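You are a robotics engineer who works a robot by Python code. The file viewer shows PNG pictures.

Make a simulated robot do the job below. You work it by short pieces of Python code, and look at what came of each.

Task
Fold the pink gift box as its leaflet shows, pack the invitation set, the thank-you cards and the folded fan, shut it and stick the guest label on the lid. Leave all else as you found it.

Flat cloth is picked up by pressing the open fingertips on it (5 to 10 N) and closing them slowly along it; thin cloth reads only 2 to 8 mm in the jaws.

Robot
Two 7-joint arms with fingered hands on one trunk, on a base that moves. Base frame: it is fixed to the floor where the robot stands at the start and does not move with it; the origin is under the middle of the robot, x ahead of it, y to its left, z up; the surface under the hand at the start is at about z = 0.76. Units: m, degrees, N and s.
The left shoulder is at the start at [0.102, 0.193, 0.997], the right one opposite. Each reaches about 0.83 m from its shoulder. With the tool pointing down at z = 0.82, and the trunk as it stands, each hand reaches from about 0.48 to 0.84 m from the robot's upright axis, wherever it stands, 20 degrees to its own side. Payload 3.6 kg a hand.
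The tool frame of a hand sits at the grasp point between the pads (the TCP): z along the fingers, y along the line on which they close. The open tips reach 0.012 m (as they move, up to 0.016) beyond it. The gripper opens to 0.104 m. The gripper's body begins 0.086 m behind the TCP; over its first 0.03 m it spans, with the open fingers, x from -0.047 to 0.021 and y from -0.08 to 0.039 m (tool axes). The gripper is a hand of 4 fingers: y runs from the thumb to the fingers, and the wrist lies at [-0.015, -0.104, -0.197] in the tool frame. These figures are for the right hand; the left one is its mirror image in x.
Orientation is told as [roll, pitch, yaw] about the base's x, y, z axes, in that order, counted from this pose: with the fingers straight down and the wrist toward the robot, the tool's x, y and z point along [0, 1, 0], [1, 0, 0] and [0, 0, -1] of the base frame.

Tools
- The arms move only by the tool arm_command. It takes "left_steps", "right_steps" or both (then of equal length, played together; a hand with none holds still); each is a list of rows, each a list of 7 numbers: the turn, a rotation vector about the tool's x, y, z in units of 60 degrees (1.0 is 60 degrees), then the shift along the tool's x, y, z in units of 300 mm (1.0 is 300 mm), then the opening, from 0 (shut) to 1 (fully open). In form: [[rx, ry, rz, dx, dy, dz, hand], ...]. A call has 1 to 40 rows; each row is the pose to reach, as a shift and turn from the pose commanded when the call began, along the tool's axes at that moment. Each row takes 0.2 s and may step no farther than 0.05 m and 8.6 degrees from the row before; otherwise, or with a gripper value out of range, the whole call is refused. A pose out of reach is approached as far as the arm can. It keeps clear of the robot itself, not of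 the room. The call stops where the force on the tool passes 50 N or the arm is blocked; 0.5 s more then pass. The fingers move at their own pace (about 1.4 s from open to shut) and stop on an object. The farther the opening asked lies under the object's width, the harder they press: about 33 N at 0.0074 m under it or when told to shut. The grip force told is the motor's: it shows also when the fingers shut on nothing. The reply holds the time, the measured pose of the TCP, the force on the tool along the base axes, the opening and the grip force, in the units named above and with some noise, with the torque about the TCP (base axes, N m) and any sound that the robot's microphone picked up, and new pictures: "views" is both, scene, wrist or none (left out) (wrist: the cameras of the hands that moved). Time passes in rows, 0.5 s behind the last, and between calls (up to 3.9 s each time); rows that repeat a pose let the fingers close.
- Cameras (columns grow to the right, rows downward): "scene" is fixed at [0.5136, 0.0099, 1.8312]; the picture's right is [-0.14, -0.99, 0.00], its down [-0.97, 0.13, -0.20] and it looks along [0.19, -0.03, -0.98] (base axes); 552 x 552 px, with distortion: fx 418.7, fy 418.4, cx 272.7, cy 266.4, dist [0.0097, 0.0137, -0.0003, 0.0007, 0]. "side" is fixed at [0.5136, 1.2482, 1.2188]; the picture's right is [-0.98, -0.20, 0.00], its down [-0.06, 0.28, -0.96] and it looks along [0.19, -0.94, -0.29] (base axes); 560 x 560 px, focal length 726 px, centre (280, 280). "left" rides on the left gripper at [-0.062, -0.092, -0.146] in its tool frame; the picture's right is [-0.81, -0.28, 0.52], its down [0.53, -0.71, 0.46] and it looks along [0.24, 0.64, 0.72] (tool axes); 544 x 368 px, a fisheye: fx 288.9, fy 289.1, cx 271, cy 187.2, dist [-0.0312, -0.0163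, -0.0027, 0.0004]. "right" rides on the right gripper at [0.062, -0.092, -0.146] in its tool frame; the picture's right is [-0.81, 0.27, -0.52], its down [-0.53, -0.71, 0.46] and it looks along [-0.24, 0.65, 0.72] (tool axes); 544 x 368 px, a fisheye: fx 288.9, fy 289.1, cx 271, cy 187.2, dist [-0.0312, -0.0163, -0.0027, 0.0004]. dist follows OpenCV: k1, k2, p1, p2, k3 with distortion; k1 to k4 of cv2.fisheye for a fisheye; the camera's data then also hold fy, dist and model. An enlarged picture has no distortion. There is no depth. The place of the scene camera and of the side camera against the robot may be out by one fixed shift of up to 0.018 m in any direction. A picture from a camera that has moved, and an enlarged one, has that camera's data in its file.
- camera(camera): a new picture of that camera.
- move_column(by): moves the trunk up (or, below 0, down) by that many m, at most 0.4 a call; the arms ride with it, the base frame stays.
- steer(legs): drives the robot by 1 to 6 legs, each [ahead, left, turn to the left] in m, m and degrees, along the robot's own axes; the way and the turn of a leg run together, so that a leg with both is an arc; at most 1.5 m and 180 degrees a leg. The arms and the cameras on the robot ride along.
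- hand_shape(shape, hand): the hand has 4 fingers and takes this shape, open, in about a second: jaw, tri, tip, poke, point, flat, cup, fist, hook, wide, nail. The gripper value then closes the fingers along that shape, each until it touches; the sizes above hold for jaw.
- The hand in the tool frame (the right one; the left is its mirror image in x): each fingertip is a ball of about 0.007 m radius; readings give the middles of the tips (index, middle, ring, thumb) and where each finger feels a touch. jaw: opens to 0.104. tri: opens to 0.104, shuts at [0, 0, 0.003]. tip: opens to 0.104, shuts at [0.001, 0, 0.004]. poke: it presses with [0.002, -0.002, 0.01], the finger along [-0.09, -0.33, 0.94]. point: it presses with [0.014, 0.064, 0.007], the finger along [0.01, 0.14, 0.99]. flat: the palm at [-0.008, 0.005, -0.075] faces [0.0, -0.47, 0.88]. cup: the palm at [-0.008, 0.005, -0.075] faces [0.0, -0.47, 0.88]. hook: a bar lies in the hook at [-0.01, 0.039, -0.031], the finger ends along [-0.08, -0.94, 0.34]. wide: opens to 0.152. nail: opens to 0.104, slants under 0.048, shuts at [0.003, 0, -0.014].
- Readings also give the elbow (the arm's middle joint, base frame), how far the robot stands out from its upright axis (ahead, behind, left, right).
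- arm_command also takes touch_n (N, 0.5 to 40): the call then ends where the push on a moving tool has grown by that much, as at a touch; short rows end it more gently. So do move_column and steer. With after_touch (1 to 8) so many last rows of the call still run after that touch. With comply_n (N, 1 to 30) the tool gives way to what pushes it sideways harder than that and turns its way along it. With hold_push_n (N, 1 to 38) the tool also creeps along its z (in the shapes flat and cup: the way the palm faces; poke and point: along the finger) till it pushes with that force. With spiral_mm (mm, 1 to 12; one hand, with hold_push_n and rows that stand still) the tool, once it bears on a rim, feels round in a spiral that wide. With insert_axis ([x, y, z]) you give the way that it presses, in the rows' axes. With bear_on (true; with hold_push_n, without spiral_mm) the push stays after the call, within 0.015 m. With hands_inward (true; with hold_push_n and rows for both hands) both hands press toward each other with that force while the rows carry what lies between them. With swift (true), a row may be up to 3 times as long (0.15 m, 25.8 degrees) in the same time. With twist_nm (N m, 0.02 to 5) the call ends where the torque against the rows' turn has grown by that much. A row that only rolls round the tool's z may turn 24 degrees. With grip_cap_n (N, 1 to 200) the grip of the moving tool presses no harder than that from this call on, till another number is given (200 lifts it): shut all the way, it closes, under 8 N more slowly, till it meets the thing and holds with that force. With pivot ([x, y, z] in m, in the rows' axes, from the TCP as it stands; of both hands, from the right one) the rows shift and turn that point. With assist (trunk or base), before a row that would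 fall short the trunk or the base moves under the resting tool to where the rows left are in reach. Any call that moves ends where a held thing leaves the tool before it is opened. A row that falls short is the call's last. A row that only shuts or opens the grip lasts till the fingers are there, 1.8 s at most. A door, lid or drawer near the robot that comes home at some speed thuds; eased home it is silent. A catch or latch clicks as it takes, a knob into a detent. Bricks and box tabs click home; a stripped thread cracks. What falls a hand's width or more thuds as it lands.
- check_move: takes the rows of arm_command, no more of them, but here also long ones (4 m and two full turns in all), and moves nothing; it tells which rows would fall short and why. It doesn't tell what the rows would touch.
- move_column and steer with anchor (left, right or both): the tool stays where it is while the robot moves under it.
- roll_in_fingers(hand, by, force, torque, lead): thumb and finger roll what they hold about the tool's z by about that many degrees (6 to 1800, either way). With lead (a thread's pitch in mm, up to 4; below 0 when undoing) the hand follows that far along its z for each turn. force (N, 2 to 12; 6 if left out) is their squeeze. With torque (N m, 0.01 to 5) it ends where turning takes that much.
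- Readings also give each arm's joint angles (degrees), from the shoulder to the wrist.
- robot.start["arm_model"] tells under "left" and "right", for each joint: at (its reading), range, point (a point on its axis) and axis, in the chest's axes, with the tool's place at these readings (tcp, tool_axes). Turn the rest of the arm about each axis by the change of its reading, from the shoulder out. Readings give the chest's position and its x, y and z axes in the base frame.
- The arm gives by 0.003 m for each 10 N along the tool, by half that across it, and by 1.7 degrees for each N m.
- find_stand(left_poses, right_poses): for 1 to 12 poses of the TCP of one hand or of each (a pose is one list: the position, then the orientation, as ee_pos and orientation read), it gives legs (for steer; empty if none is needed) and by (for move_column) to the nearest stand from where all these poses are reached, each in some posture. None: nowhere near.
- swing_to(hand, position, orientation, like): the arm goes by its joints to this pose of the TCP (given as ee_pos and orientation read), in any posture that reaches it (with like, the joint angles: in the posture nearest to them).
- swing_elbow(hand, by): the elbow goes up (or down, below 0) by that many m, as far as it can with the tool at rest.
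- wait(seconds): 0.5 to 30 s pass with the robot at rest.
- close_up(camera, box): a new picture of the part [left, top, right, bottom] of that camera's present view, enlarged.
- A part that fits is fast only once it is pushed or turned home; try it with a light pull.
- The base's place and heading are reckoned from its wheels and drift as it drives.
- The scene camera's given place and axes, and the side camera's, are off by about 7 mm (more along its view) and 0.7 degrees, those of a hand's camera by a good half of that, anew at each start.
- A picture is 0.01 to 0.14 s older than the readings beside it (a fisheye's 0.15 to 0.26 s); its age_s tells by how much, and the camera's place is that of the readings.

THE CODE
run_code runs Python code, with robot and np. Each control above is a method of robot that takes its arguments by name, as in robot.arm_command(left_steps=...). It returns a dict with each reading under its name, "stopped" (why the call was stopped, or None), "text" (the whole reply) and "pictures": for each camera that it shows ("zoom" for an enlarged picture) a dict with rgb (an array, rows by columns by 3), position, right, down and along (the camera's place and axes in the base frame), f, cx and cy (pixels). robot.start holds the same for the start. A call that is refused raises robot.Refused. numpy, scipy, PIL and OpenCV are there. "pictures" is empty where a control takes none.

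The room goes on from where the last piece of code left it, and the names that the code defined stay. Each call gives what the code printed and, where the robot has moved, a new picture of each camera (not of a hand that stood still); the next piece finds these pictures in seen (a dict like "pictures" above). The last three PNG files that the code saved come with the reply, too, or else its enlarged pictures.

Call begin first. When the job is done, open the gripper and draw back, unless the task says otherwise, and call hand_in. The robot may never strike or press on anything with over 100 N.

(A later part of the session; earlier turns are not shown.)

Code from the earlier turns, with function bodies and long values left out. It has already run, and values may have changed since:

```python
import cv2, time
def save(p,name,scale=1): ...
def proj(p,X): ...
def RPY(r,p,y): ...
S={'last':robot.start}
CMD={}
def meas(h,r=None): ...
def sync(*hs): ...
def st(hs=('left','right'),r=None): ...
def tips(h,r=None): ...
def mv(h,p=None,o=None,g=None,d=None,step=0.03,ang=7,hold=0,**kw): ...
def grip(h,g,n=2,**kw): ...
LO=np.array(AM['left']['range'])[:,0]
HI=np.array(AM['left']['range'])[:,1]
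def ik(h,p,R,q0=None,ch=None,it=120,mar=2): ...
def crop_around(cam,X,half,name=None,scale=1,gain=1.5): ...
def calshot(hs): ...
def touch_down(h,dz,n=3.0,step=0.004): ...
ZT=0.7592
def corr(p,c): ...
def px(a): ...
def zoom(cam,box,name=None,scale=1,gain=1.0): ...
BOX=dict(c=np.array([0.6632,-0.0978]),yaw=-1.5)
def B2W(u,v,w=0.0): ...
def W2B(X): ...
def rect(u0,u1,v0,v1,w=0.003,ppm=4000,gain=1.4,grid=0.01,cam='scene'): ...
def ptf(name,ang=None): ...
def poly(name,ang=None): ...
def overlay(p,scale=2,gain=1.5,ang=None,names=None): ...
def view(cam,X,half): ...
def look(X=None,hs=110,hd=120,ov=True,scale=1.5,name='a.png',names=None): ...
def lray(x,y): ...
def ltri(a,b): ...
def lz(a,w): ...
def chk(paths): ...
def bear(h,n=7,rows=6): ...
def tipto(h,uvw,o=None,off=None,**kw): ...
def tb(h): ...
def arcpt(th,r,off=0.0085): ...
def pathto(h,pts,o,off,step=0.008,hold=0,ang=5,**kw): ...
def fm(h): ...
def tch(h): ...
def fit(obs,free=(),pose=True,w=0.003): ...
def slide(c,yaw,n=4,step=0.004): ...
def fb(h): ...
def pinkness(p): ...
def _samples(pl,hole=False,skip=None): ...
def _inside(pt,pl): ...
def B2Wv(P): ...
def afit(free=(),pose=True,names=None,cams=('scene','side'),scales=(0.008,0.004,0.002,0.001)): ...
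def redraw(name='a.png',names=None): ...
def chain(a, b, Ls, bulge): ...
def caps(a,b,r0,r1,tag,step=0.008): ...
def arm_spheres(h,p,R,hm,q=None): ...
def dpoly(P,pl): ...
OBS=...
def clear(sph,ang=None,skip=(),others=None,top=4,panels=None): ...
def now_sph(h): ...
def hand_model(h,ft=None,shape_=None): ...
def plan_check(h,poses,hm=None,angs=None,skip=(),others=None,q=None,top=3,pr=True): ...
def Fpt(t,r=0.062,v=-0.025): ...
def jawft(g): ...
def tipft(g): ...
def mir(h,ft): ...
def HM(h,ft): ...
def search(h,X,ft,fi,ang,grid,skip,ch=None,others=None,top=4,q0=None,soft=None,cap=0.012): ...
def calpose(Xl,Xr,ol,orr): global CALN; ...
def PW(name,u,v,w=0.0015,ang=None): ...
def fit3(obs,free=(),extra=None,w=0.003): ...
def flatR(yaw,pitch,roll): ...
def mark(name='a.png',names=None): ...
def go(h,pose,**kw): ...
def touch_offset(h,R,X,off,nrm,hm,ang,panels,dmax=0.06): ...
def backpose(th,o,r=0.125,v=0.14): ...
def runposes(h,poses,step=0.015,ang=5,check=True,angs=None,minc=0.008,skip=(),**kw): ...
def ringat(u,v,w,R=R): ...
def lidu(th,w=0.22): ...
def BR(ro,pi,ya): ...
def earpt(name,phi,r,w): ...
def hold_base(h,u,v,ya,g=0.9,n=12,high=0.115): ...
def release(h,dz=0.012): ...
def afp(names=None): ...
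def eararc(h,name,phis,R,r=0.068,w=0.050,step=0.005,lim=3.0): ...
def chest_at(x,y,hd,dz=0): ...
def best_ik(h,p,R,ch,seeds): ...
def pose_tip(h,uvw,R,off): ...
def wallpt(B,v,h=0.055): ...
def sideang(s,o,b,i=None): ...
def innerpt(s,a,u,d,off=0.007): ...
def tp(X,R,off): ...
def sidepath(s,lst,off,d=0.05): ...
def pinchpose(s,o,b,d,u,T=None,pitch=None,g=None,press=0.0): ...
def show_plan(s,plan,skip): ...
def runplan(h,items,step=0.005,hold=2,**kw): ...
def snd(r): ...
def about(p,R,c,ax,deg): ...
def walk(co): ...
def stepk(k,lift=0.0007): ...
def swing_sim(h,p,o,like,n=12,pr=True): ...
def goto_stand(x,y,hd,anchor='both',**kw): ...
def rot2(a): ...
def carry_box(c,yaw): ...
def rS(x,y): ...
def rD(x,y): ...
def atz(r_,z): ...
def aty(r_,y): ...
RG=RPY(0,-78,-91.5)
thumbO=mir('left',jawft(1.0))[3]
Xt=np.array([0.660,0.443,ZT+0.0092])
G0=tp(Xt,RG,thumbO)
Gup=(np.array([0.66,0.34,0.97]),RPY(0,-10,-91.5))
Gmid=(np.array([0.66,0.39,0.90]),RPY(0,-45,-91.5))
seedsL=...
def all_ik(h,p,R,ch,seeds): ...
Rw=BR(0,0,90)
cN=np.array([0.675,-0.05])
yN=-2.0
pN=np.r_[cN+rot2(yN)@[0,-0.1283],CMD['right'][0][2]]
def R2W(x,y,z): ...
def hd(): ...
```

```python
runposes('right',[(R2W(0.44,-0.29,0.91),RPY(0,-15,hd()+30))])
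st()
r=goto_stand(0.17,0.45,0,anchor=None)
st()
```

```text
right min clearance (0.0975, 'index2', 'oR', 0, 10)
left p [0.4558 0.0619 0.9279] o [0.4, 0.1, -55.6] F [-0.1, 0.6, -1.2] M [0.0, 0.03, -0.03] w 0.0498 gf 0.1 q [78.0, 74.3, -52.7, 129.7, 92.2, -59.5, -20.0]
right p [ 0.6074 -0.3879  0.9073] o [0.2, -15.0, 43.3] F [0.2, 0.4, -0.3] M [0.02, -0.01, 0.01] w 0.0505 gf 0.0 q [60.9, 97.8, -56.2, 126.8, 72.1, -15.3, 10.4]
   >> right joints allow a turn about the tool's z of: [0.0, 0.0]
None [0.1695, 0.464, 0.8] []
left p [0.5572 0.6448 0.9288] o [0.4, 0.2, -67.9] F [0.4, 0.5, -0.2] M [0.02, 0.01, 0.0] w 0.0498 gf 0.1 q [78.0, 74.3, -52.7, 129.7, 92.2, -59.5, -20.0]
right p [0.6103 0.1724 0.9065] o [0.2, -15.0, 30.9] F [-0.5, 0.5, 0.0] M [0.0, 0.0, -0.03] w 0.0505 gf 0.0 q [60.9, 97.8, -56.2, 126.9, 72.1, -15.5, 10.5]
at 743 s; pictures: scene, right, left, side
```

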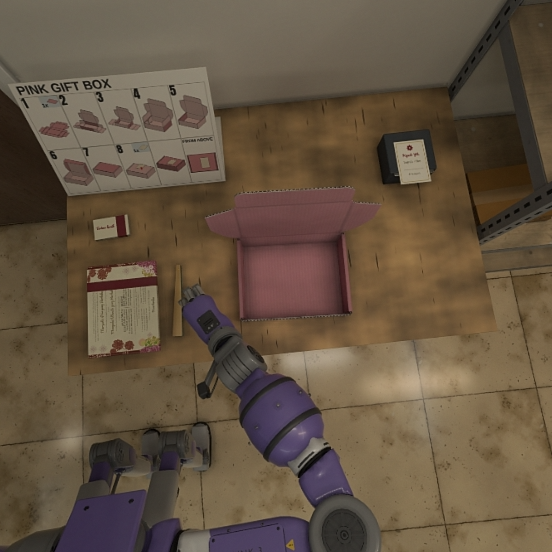

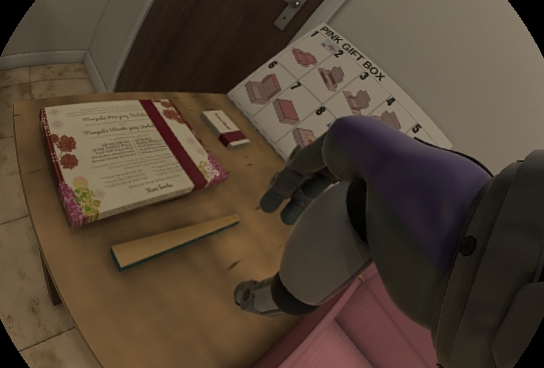

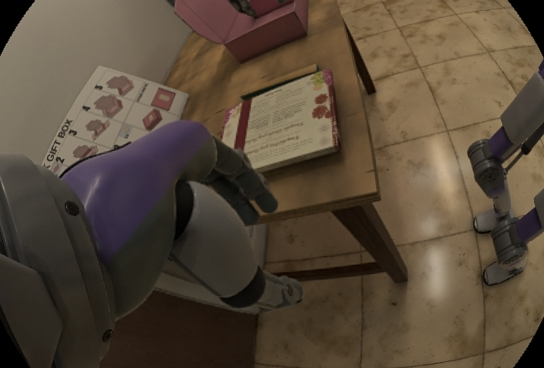

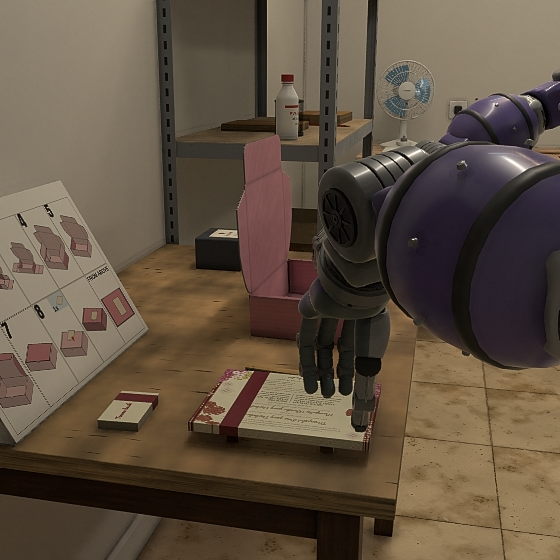

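```python
P1=(np.array([0.64,0.54,0.92]),RPY(0,-20,-91.5)); P2=(np.array([0.66,0.50,0.88]),RPY(0,-55,-91.5)); P3=tp([0.66,0.485,ZT+0.022],RG,thumbO)
grip('left',1.0,n=2,verbose=False)
plan_check('left',[P1,P2,P3,G0])
runposes('left',[P1,P2,P3],minc=0.008,hold=2)
st('left'); print(tips('left'))
look([0.66,0.45,0.79],hs=50,hd=110,names=[]); mark(names=[])
```

```text
0 ik0.0000 [ 80.  47. -52.  99. 112. -65. -58.] [(0.1389, 'index2', 'inv'), (0.1481, 'thumb2', 'table'), (0.2399, 'ring2', 'cards')]
1 ik0.0000 [ 62.  32. -40.  74. 137. -70. -94.] [(0.065, 'thumb2', 'table'), (0.0751, 'thumb2', 'inv'), (0.2051, 'thumb2', 'cards')]
2 ik0.0001 [  63.   13.  -36.   38.  148.  -94. -116.] [(0.0157, 'thumb2', 'table'), (0.0176, 'thumb2', 'inv'), (0.1834, 'thumb2', 'cards')]
3 ik0.0002 [  65.    7.  -37.   31.  147.  -93. -120.] [(-0.0022, 'thumb1', 'inv'), (0.0029, 'thumb2', 'table'), (0.1694, 'palm', 'cards')]
left min clearance (0.0157, 'thumb2', 'table', 20, 21)
left p [0.6596 0.4745 0.841 ] o [0.8, -78.6, -92.1] F [0.5, 0.5, -0.6] M [-0.02, -0.04, -0.02] w 0.1023 gf 0.0 q [62.1, 12.5, -31.7, 38.3, 145.0, -94.2, -114.8]
   >> left joints allow a turn about the tool's z of: [10.0, -280.0]
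[[0.6525 0.4596 0.8936]
 [0.6694 0.4587 0.8982]
 [0.6873 0.4616 0.8989]
 [0.6597 0.4849 0.783 ]]
at 749 s; pictures: scene, left, side, a.png
```

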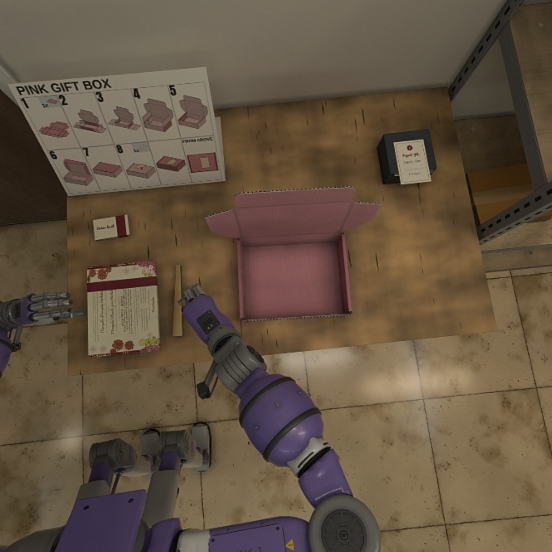

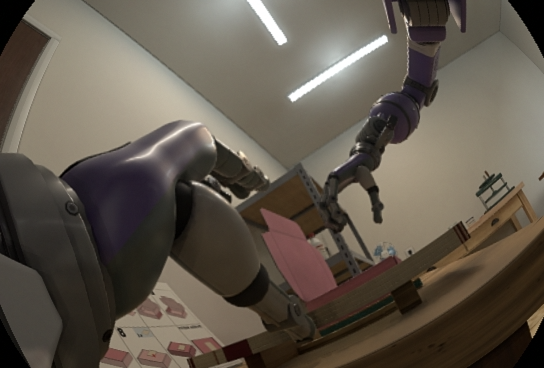

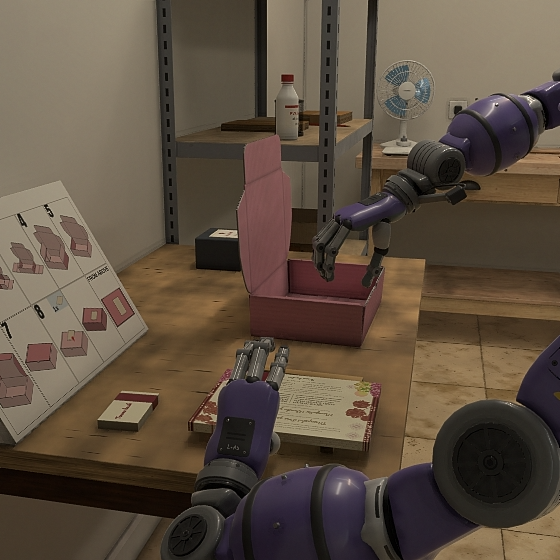

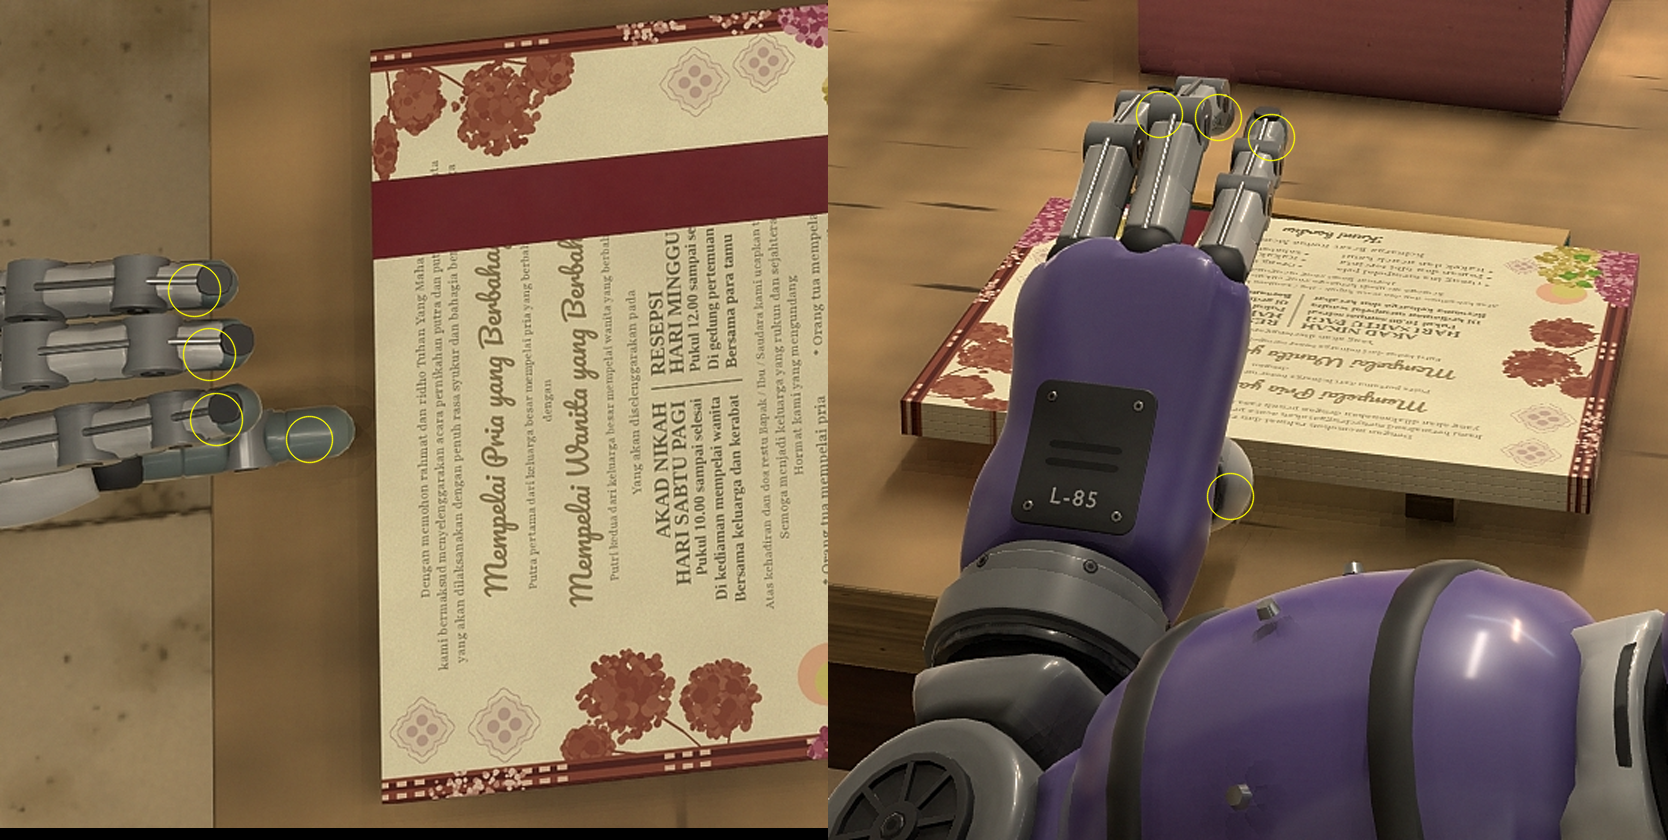

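```python
DR=np.zeros(3)
POSK=('left_ee_pos','right_ee_pos','left_elbow','right_elbow','chest position')
def _shift(r,d):
    for k in POSK:
        if k in r: r[k]=(np.array(r[k],float)+d).tolist()
    if 'robot x, y, heading' in r:
        a=list(r['robot x, y, heading']); r['robot x, y, heading']=[a[0]+d[0],a[1]+d[1],a[2]]
def upd(r):
    r=dict(r); _shift(r,DR); S['last']=r; return r
def rebase(dx,dy):
    d=np.array([dx,dy,0.]); DR[:]+=d; _shift(S['last'],d)
    for h in CMD: CMD[h]=(np.array(CMD[h][0])+d,CMD[h][1])
    print('DR',DR)
rebase(0.0015,-0.006)
mark(names=[],name='b.png')
sync('left')
r=mv('left',*tp([0.66,0.478,ZT+0.016],RG,thumbO),step=0.004,verbose=False)
r=mv('left',d=[0,0,-0.012],step=0.002,touch_n=2); print(tips('left')[3]-[0,0,ZT],tch('left'))
```

```text
DR [ 0.0015 -0.006   0.    ]
  [left off by 0.0055 m 0.1 deg]
left p [0.6598 0.4694 0.8265] o [-1.2, -77.5, -90.8] F [0.0, -0.9, 1.3] M [-0.01, 0.01, 0.01] w 0.1005 gf 0.1 q [64.2, 10.9, -32.0, 31.5, 143.6, -97.5, -117.0]
   >> left_touch: [-, -, -, [-0.0041, -0.0675, 0.0064]]
   >> left joints allow a turn about the tool's z of: [10.0, -270.0]
   >> stopped in row 5 (left hand): the force on the tool changed by as much as was asked; the commanded pose now lies on the row's line, as far along as the tool got
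STOPPED stopped in row 5 (left hand): the force on the tool changed by as much as was asked; the commanded pose now lies on the row's line, as far along as the tool got
[0.6596 0.4809 0.0095] [None, None, None, [-0.0041, -0.0675, 0.0064]]
at 751 s; pictures: scene, left, side, b.png
```

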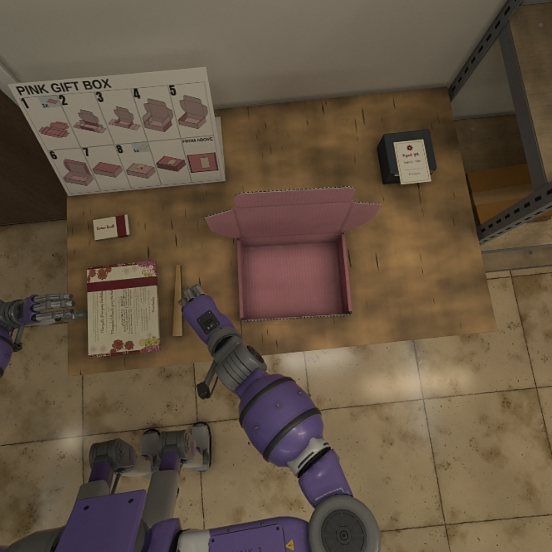

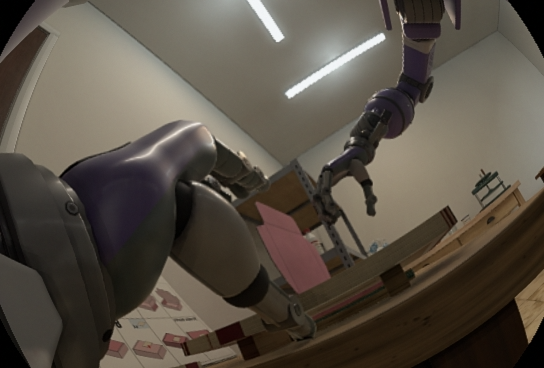

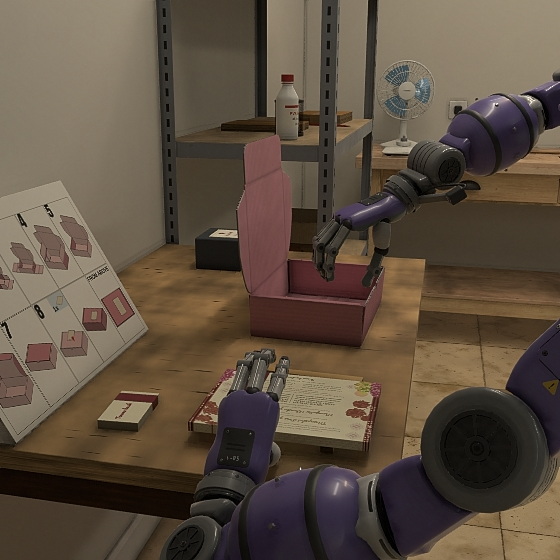

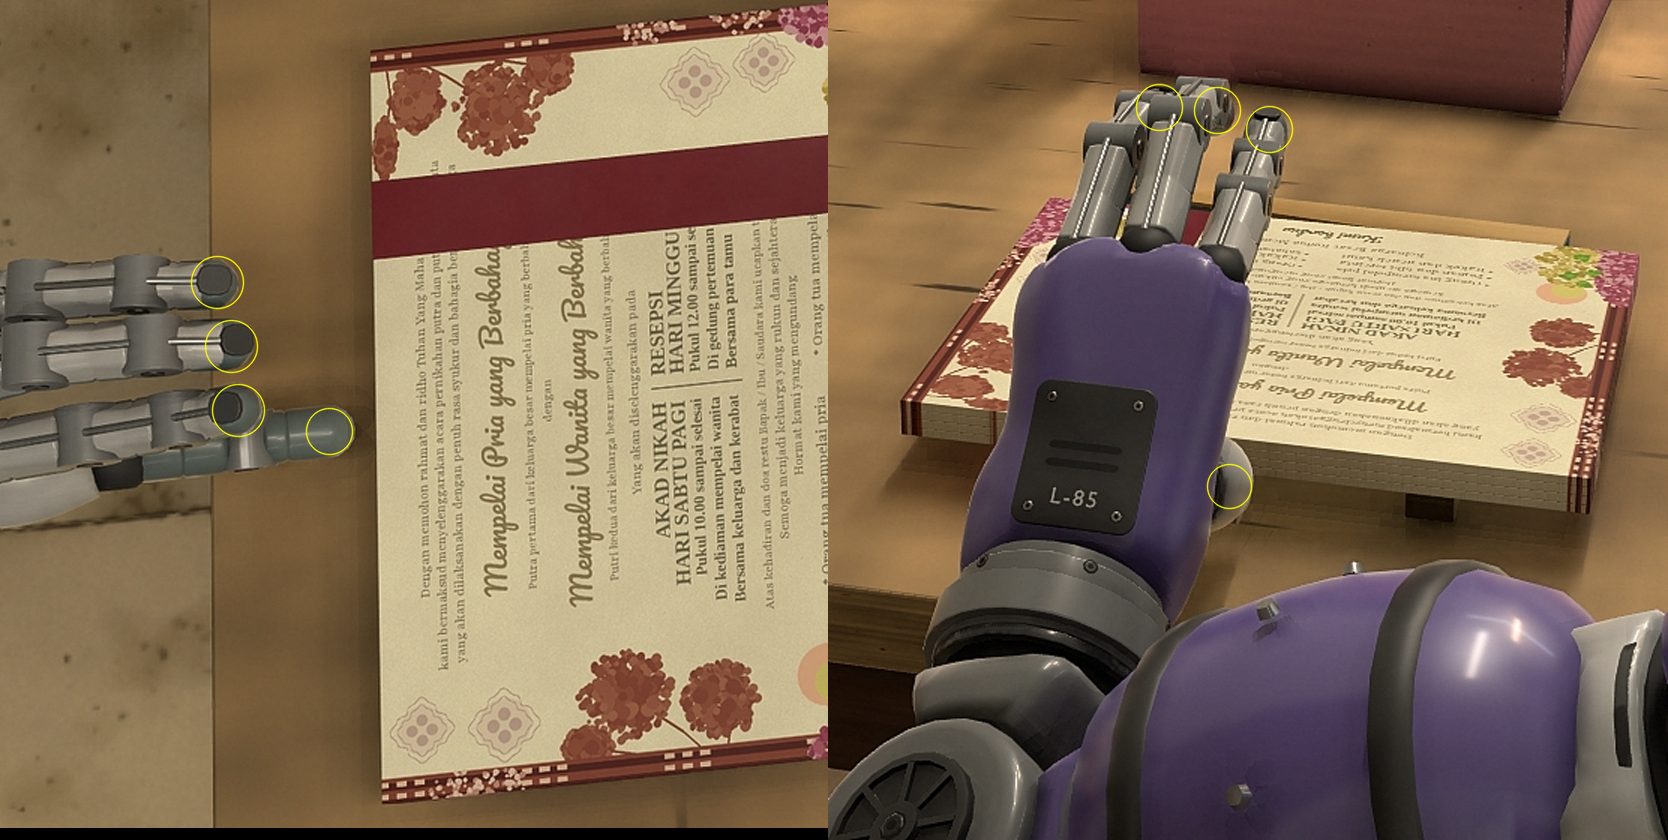

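```python
Xth=tips('left')[3]; RG=RPY(0,-80,-91.5)
X0=np.array([0.660,0.479,Xth[2]+0.0006]); X1=np.array([0.659,0.444,Xth[2]+0.0006])
thO=np.array([0,-0.0585,0.002])
mv('left',*tp(X0,RG,thO),step=0.004,verbose=False); print(tips('left')[3]-[0,0,ZT],tch('left'))
r=mv('left',*tp(X1,RG,thO),step=0.003,touch_n=2.0); print(tips('left')[3]-[0,0,ZT],tch('left'))
zoom('left',[200,230,400,368],'b.png',1.6,1.8)
look([0.66,0.42,0.79],hs=60,hd=110,names=[]); mark(names=[])
```

```text
[0.6594 0.4791 0.0098] [None, None, None, [-0.004, -0.0669, 0.0072]]
  [left off by 0.0323 m 0.3 deg]
left p [0.6601 0.4681 0.828 ] o [1.4, -80.0, -92.7] F [0.1, -0.1, 3.2] M [-0.03, 0.02, -0.02] w 0.0993 gf 0.1 q [64.9, 9.3, -31.0, 27.6, 144.1, -100.0, -119.1]
   >> left_touch: [-, -, -, [-0.0037, -0.0682, 0.0056]]
   >> left joints allow a turn about the tool's z of: [0.0, -270.0]
   >> stopped in row 3 (left hand): the force on the tool changed by as much as was asked; the commanded pose now lies on the row's line, as far along as the tool got
STOPPED stopped in row 3 (left hand): the force on the tool changed by as much as was asked; the commanded pose now lies on the row's line, as far along as the tool got
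[0.6603 0.477  0.0106] [None, None, None, [-0.0037, -0.0682, 0.0056]]
at 753 s; pictures: scene, side, b.png, a.png
```

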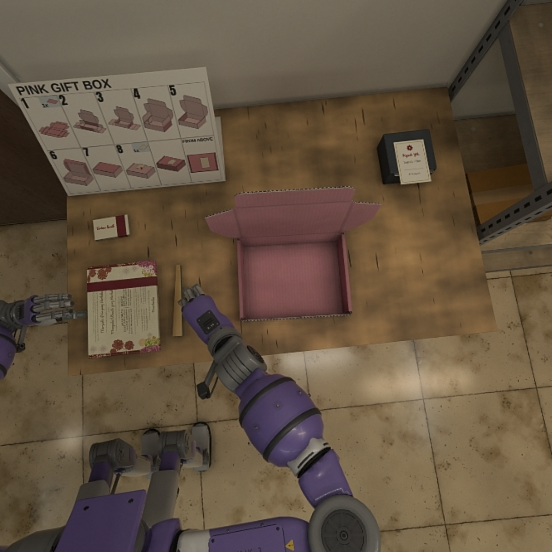

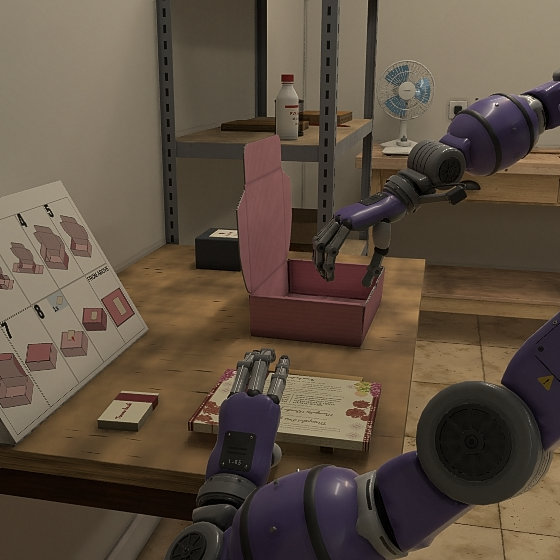

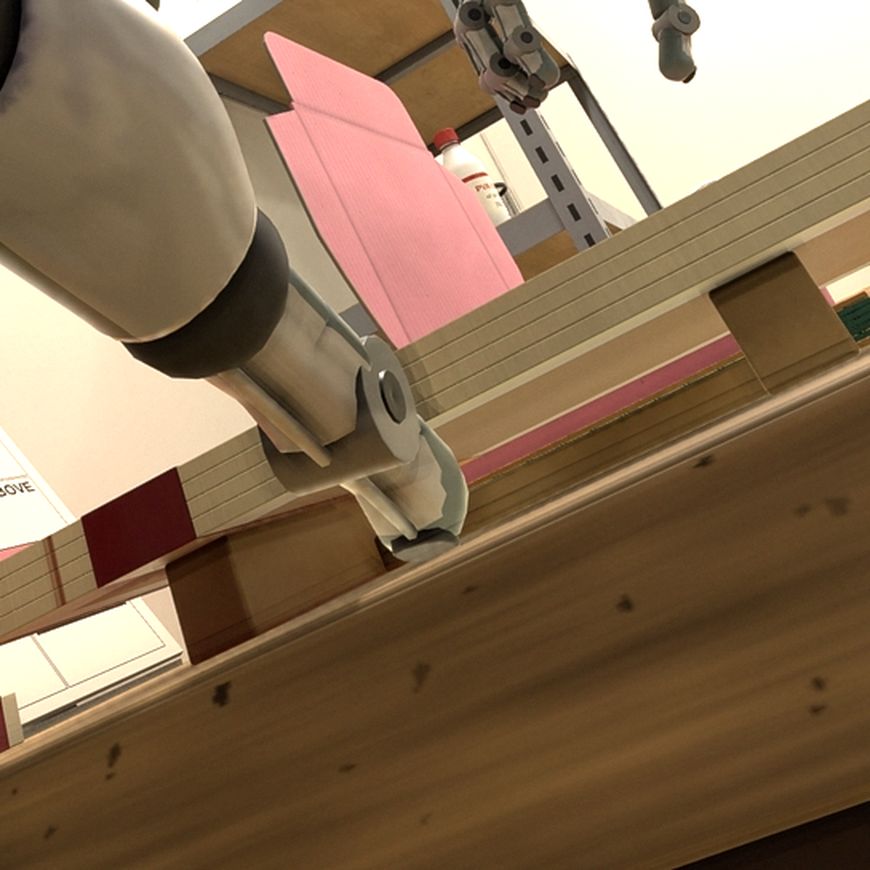

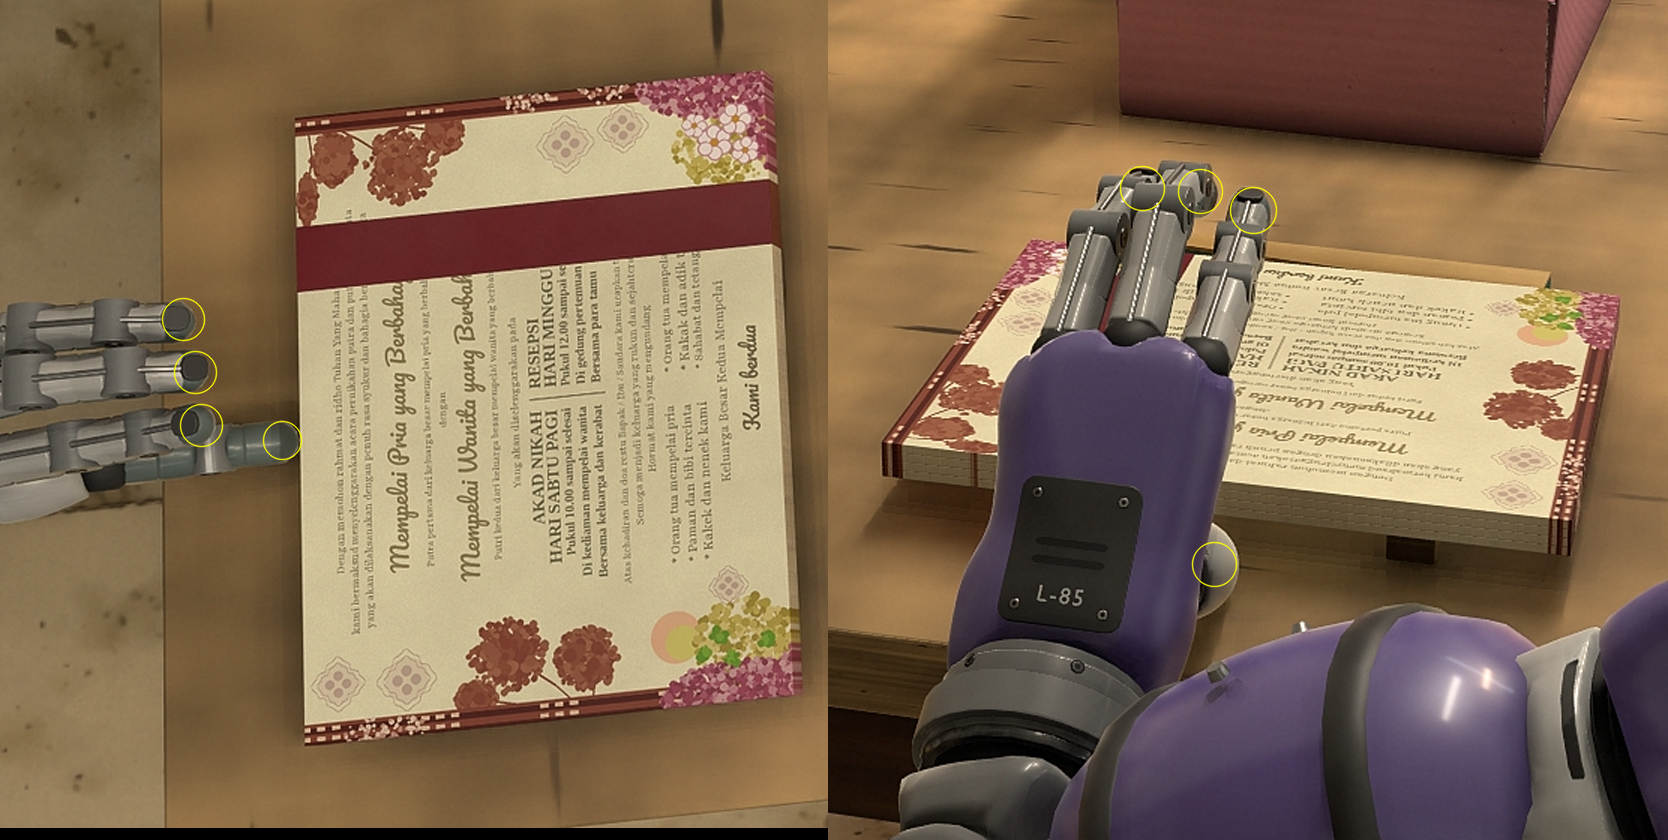

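```python
mv('left',d=[0,0.012,0.006],step=0.004,verbose=False)
ims=[];PZ=[]
for g in (1.0,0.8,0.6,0.4):
    grip('left',g,n=3,verbose=False)
    pz=robot.close_up(camera='left',box=[170,170,340,350])['pictures']['zoom']; PZ.append((pz,meas('left'),np.array(S['last']['left_fingertips'])[3]))
    im=np.clip(pz['rgb']*1.5,0,255).astype(np.uint8).copy(); p_,R_=meas('left')
    # grid in the thumb's plane (tool x=-0.008)
    pz2=dict(pz); pz2['position']=np.array(pz['position'])+DR
    for y in np.arange(-0.08,0.001,0.01):
        a=proj(pz2,p_+R_@[-0.008,y,-0.06]); b=proj(pz2,p_+R_@[-0.008,y,0.01]); cv2.line(im,tuple(int(x) for x in a),tuple(int(x) for x in b),(0,255,0) if abs(round(y*100))%2==0 else (0,120,0),1); cv2.putText(im,'%d'%round(y*1000),tuple(int(x) for x in b),0,0.45,(255,0,0),1)
    for z in np.arange(-0.06,0.011,0.01):
        a=proj(pz2,p_+R_@[-0.008,-0.08,z]); b=proj(pz2,p_+R_@[-0.008,0.0,z]); cv2.line(im,tuple(int(x) for x in a),tuple(int(x) for x in b),(0,255,255) if abs(round(z*100))%2==0 else (0,120,120),1); cv2.putText(im,'%d'%round(z*1000),tuple(int(x) for x in a),0,0.45,(0,0,255),1)
    ims.append(im); print(g,S['last']['left_fingertips'],tch('left'))
save(np.vstack([np.hstack(ims[:2]),np.hstack(ims[2:])]),'a.png')
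```

```text
1.0 [[-0.0066, 0.0546, 0.0044], [0.0103, 0.0591, 0.004], [0.0281, 0.0591, 0.0006], [0.0, -0.059, 0.0021]] None
0.8 [[-0.0059, 0.0499, 0.0049], [0.0112, 0.0479, 0.0037], [0.0287, 0.0489, -0.0004], [-0.0001, -0.0453, 0.0039]] None
0.6 [[-0.0059, 0.0382, 0.0041], [0.0108, 0.0375, 0.0045], [0.027, 0.0395, 0.0001], [0.0001, -0.0376, 0.0024]] None
0.4 [[-0.0063, 0.0276, 0.0039], [0.0105, 0.0267, 0.004], [0.0275, 0.0286, -0.0001], [-0.0004, -0.0277, 0.003]] None
at 760 s; pictures: scene, left, side, a.png
```

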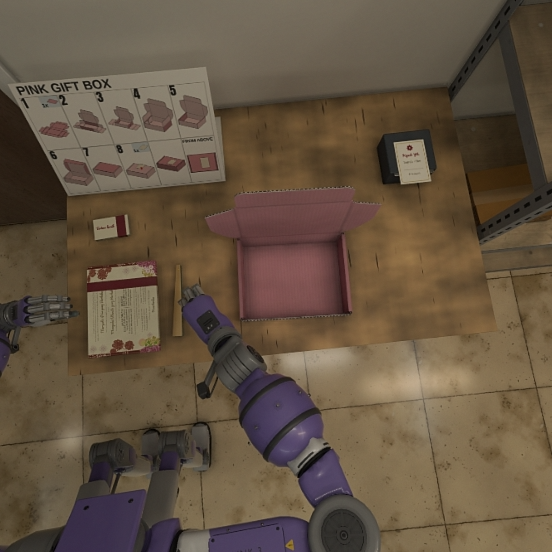

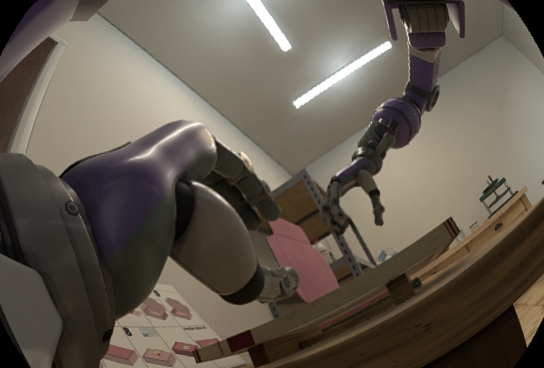

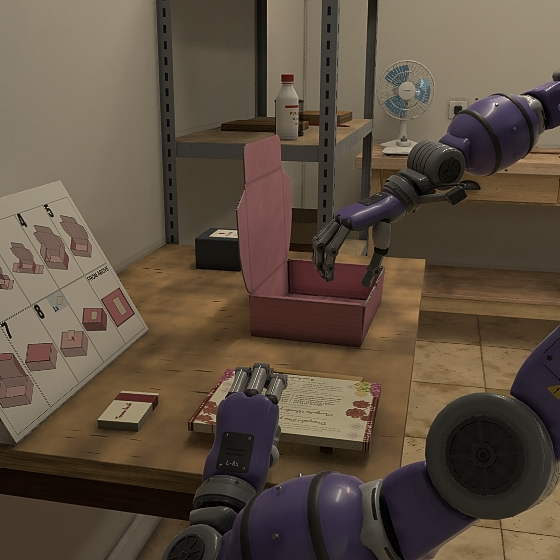

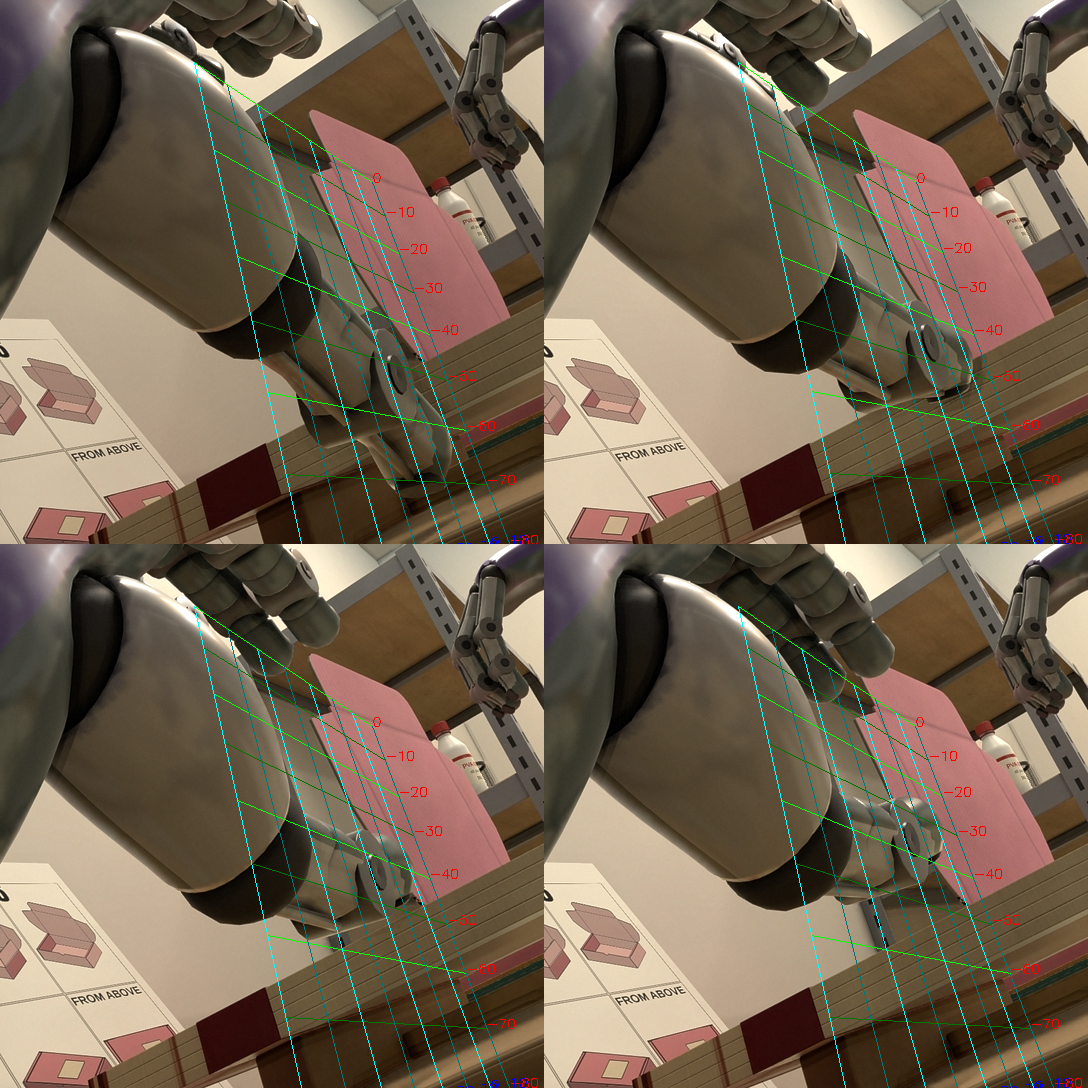

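```python
grip('left',0.7,n=3,verbose=False); thO=np.array(S['last']['left_fingertips'])[3]; thO=np.array([0,-0.043,0.003])
mv('left',*tp([0.660,0.476,ZT+0.016],RG,thO),step=0.004,verbose=False,hold=1)
r=mv('left',d=[0,0,-0.009],step=0.0015,touch_n=1.5); print(tips('left')[3]-[0,0,ZT],tch('left'))
zt=meas('left')[0][2]
pq=meas('left')[0].copy(); pq[2]=zt+0.0016
CMD['left']=(CMD['left'][0],CMD['left'][1])
mv('left',pq,RG,step=0.002,hold=2); print(tips('left')[3]-[0,0,ZT],tch('left'))
```

```text
[left off by 0.0080 m 0.1 deg]
left p [0.6586 0.474  0.8194] o [-0.1, -80.0, -91.1] F [0.6, -0.1, -0.4] M [-0.03, -0.01, 0.03] w 0.0699 gf 0.2 q [70.4, 5.9, -31.4, 12.5, 142.7, -106.9, -124.0]
   >> left hand out of reach, approached as far as the arm can: row 4 (row 4: the arm is stretched; short by 0.004 m and 0.0 degrees)
   >> left joints allow a turn about the tool's z of: [0.0, -260.0]
[0.6589 0.4788 0.0159] None
left p [0.6592 0.473  0.8199] o [-0.3, -79.9, -91.6] F [0.0, -0.3, -0.1] M [0.04, 0.02, 0.0] w 0.0699 gf 0.1 q [70.8, 5.8, -31.5, 12.1, 142.5, -107.3, -123.9]
   >> left joints allow a turn about the tool's z of: [0.0, -260.0]
[0.6595 0.4778 0.0164] None
at 764 s; pictures: scene, left, side
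```

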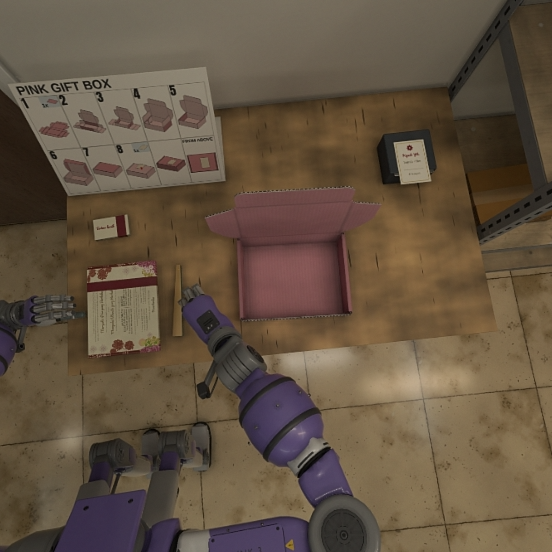

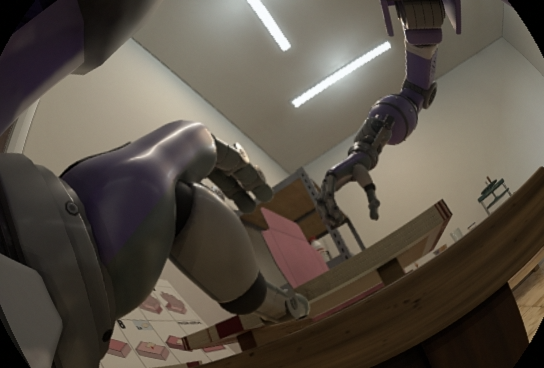

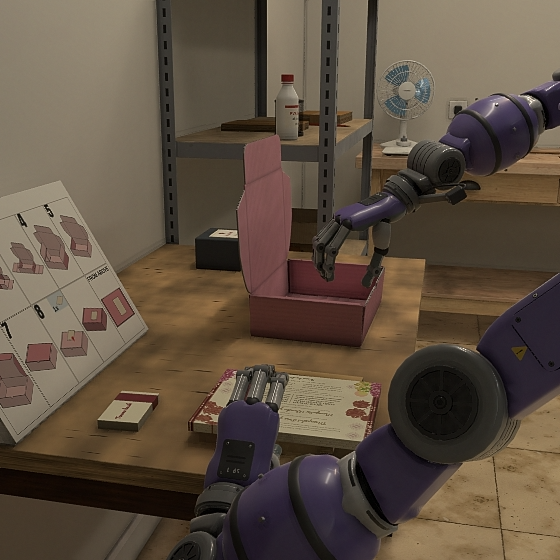

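```python
r=upd(robot.move_column(by=-0.08,anchor='both')); sync(); print(r['stopped']); st()
mv('left',*tp([0.660,0.476,ZT+0.016],RG,thO),step=0.004,verbose=False,hold=1)
r=mv('left',d=[0,0,-0.009],step=0.0015,touch_n=1.5); print(tips('left')[3]-[0,0,ZT],tch('left'))
```

```text
None
left p [0.6597 0.4727 0.8198] o [0.0, -80.0, -91.7] F [0.7, 0.4, 0.6] M [0.01, 0.0, 0.01] w 0.0699 gf 0.1 q [59.6, 18.2, -27.8, 61.5, 146.1, -84.4, -104.5]
right p [0.6117 0.1672 0.9081] o [0.1, -15.0, 31.0] F [-0.1, 0.2, -0.4] M [-0.01, -0.01, 0.0] w 0.0505 gf 0.1 q [67.3, 107.4, -46.7, 131.9, 93.7, -20.0, -0.3]
  [left off by 0.0030 m 0.2 deg]
left p [0.6609 0.4722 0.8132] o [-0.1, -80.0, -91.8] F [-0.3, 0.1, 0.7] M [0.0, -0.02, 0.04] w 0.0704 gf 0.0 q [58.5, 15.0, -22.0, 60.6, 140.3, -86.9, -102.4]
   >> left_touch: [-, -, -, [0.0006, -0.0579, -0.0177]]
   >> left joints allow a turn about the tool's z of: [80.0, -280.0]
   >> stopped in row 6 (left hand): the force on the tool changed by as much as was asked; the commanded pose now lies on the row's line, as far along as the tool got
STOPPED stopped in row 6 (left hand): the force on the tool changed by as much as was asked; the commanded pose now lies on the row's line, as far along as the tool got
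[0.6609 0.4775 0.0104] [None, None, None, [0.0006, -0.0579, -0.0177]]
at 769 s; pictures: scene, left, side
```

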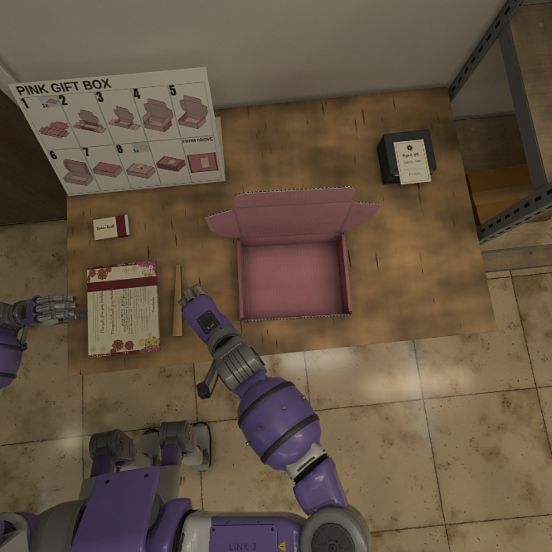

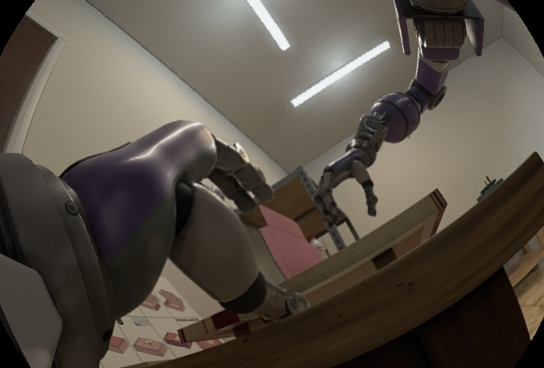

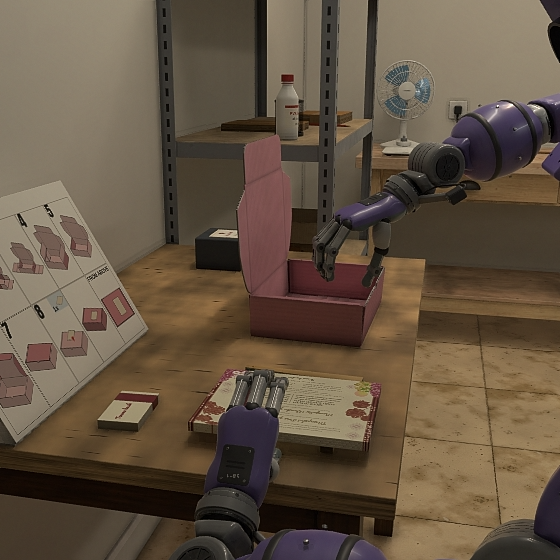

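```python
pq=meas('left')[0].copy(); pq[2]+=0.0006; CMD['left']=meas('left')
mv('left',pq,RG,step=0.002,hold=1,verbose=False); print(tips('left')[3]-[0,0,ZT],tch('left'))
r=mv('left',pq+[-0.0015,-0.031,0],RG,step=0.003,touch_n=2.5,hold=1); print(tips('left')[3]-[0,0,ZT],tch('left'))
zoom('left',[200,230,400,368],'b.png',1.6,1.8)
look([0.66,0.42,0.79],hs=60,hd=110,names=[]); mark(names=[])
```

```text
[0.6608 0.4784 0.0103] [None, None, None, [0.0003, -0.0582, -0.0163]]
left p [0.6583 0.4403 0.8136] o [0.0, -79.9, -91.3] F [0.2, -0.2, 0.7] M [0.02, -0.03, 0.01] w 0.0711 gf 0.1 q [57.5, 12.1, -22.6, 62.6, 138.2, -83.4, -102.8]
   >> left_touch: [-, -, -, [-0.0003, -0.0566, -0.0175]]
   >> left joints allow a turn about the tool's z of: [80.0, -280.0]
[0.6582 0.4456 0.0108] [None, None, None, [-0.0003, -0.0566, -0.0175]]
at 772 s; pictures: scene, left, side, b.png, a.png
```

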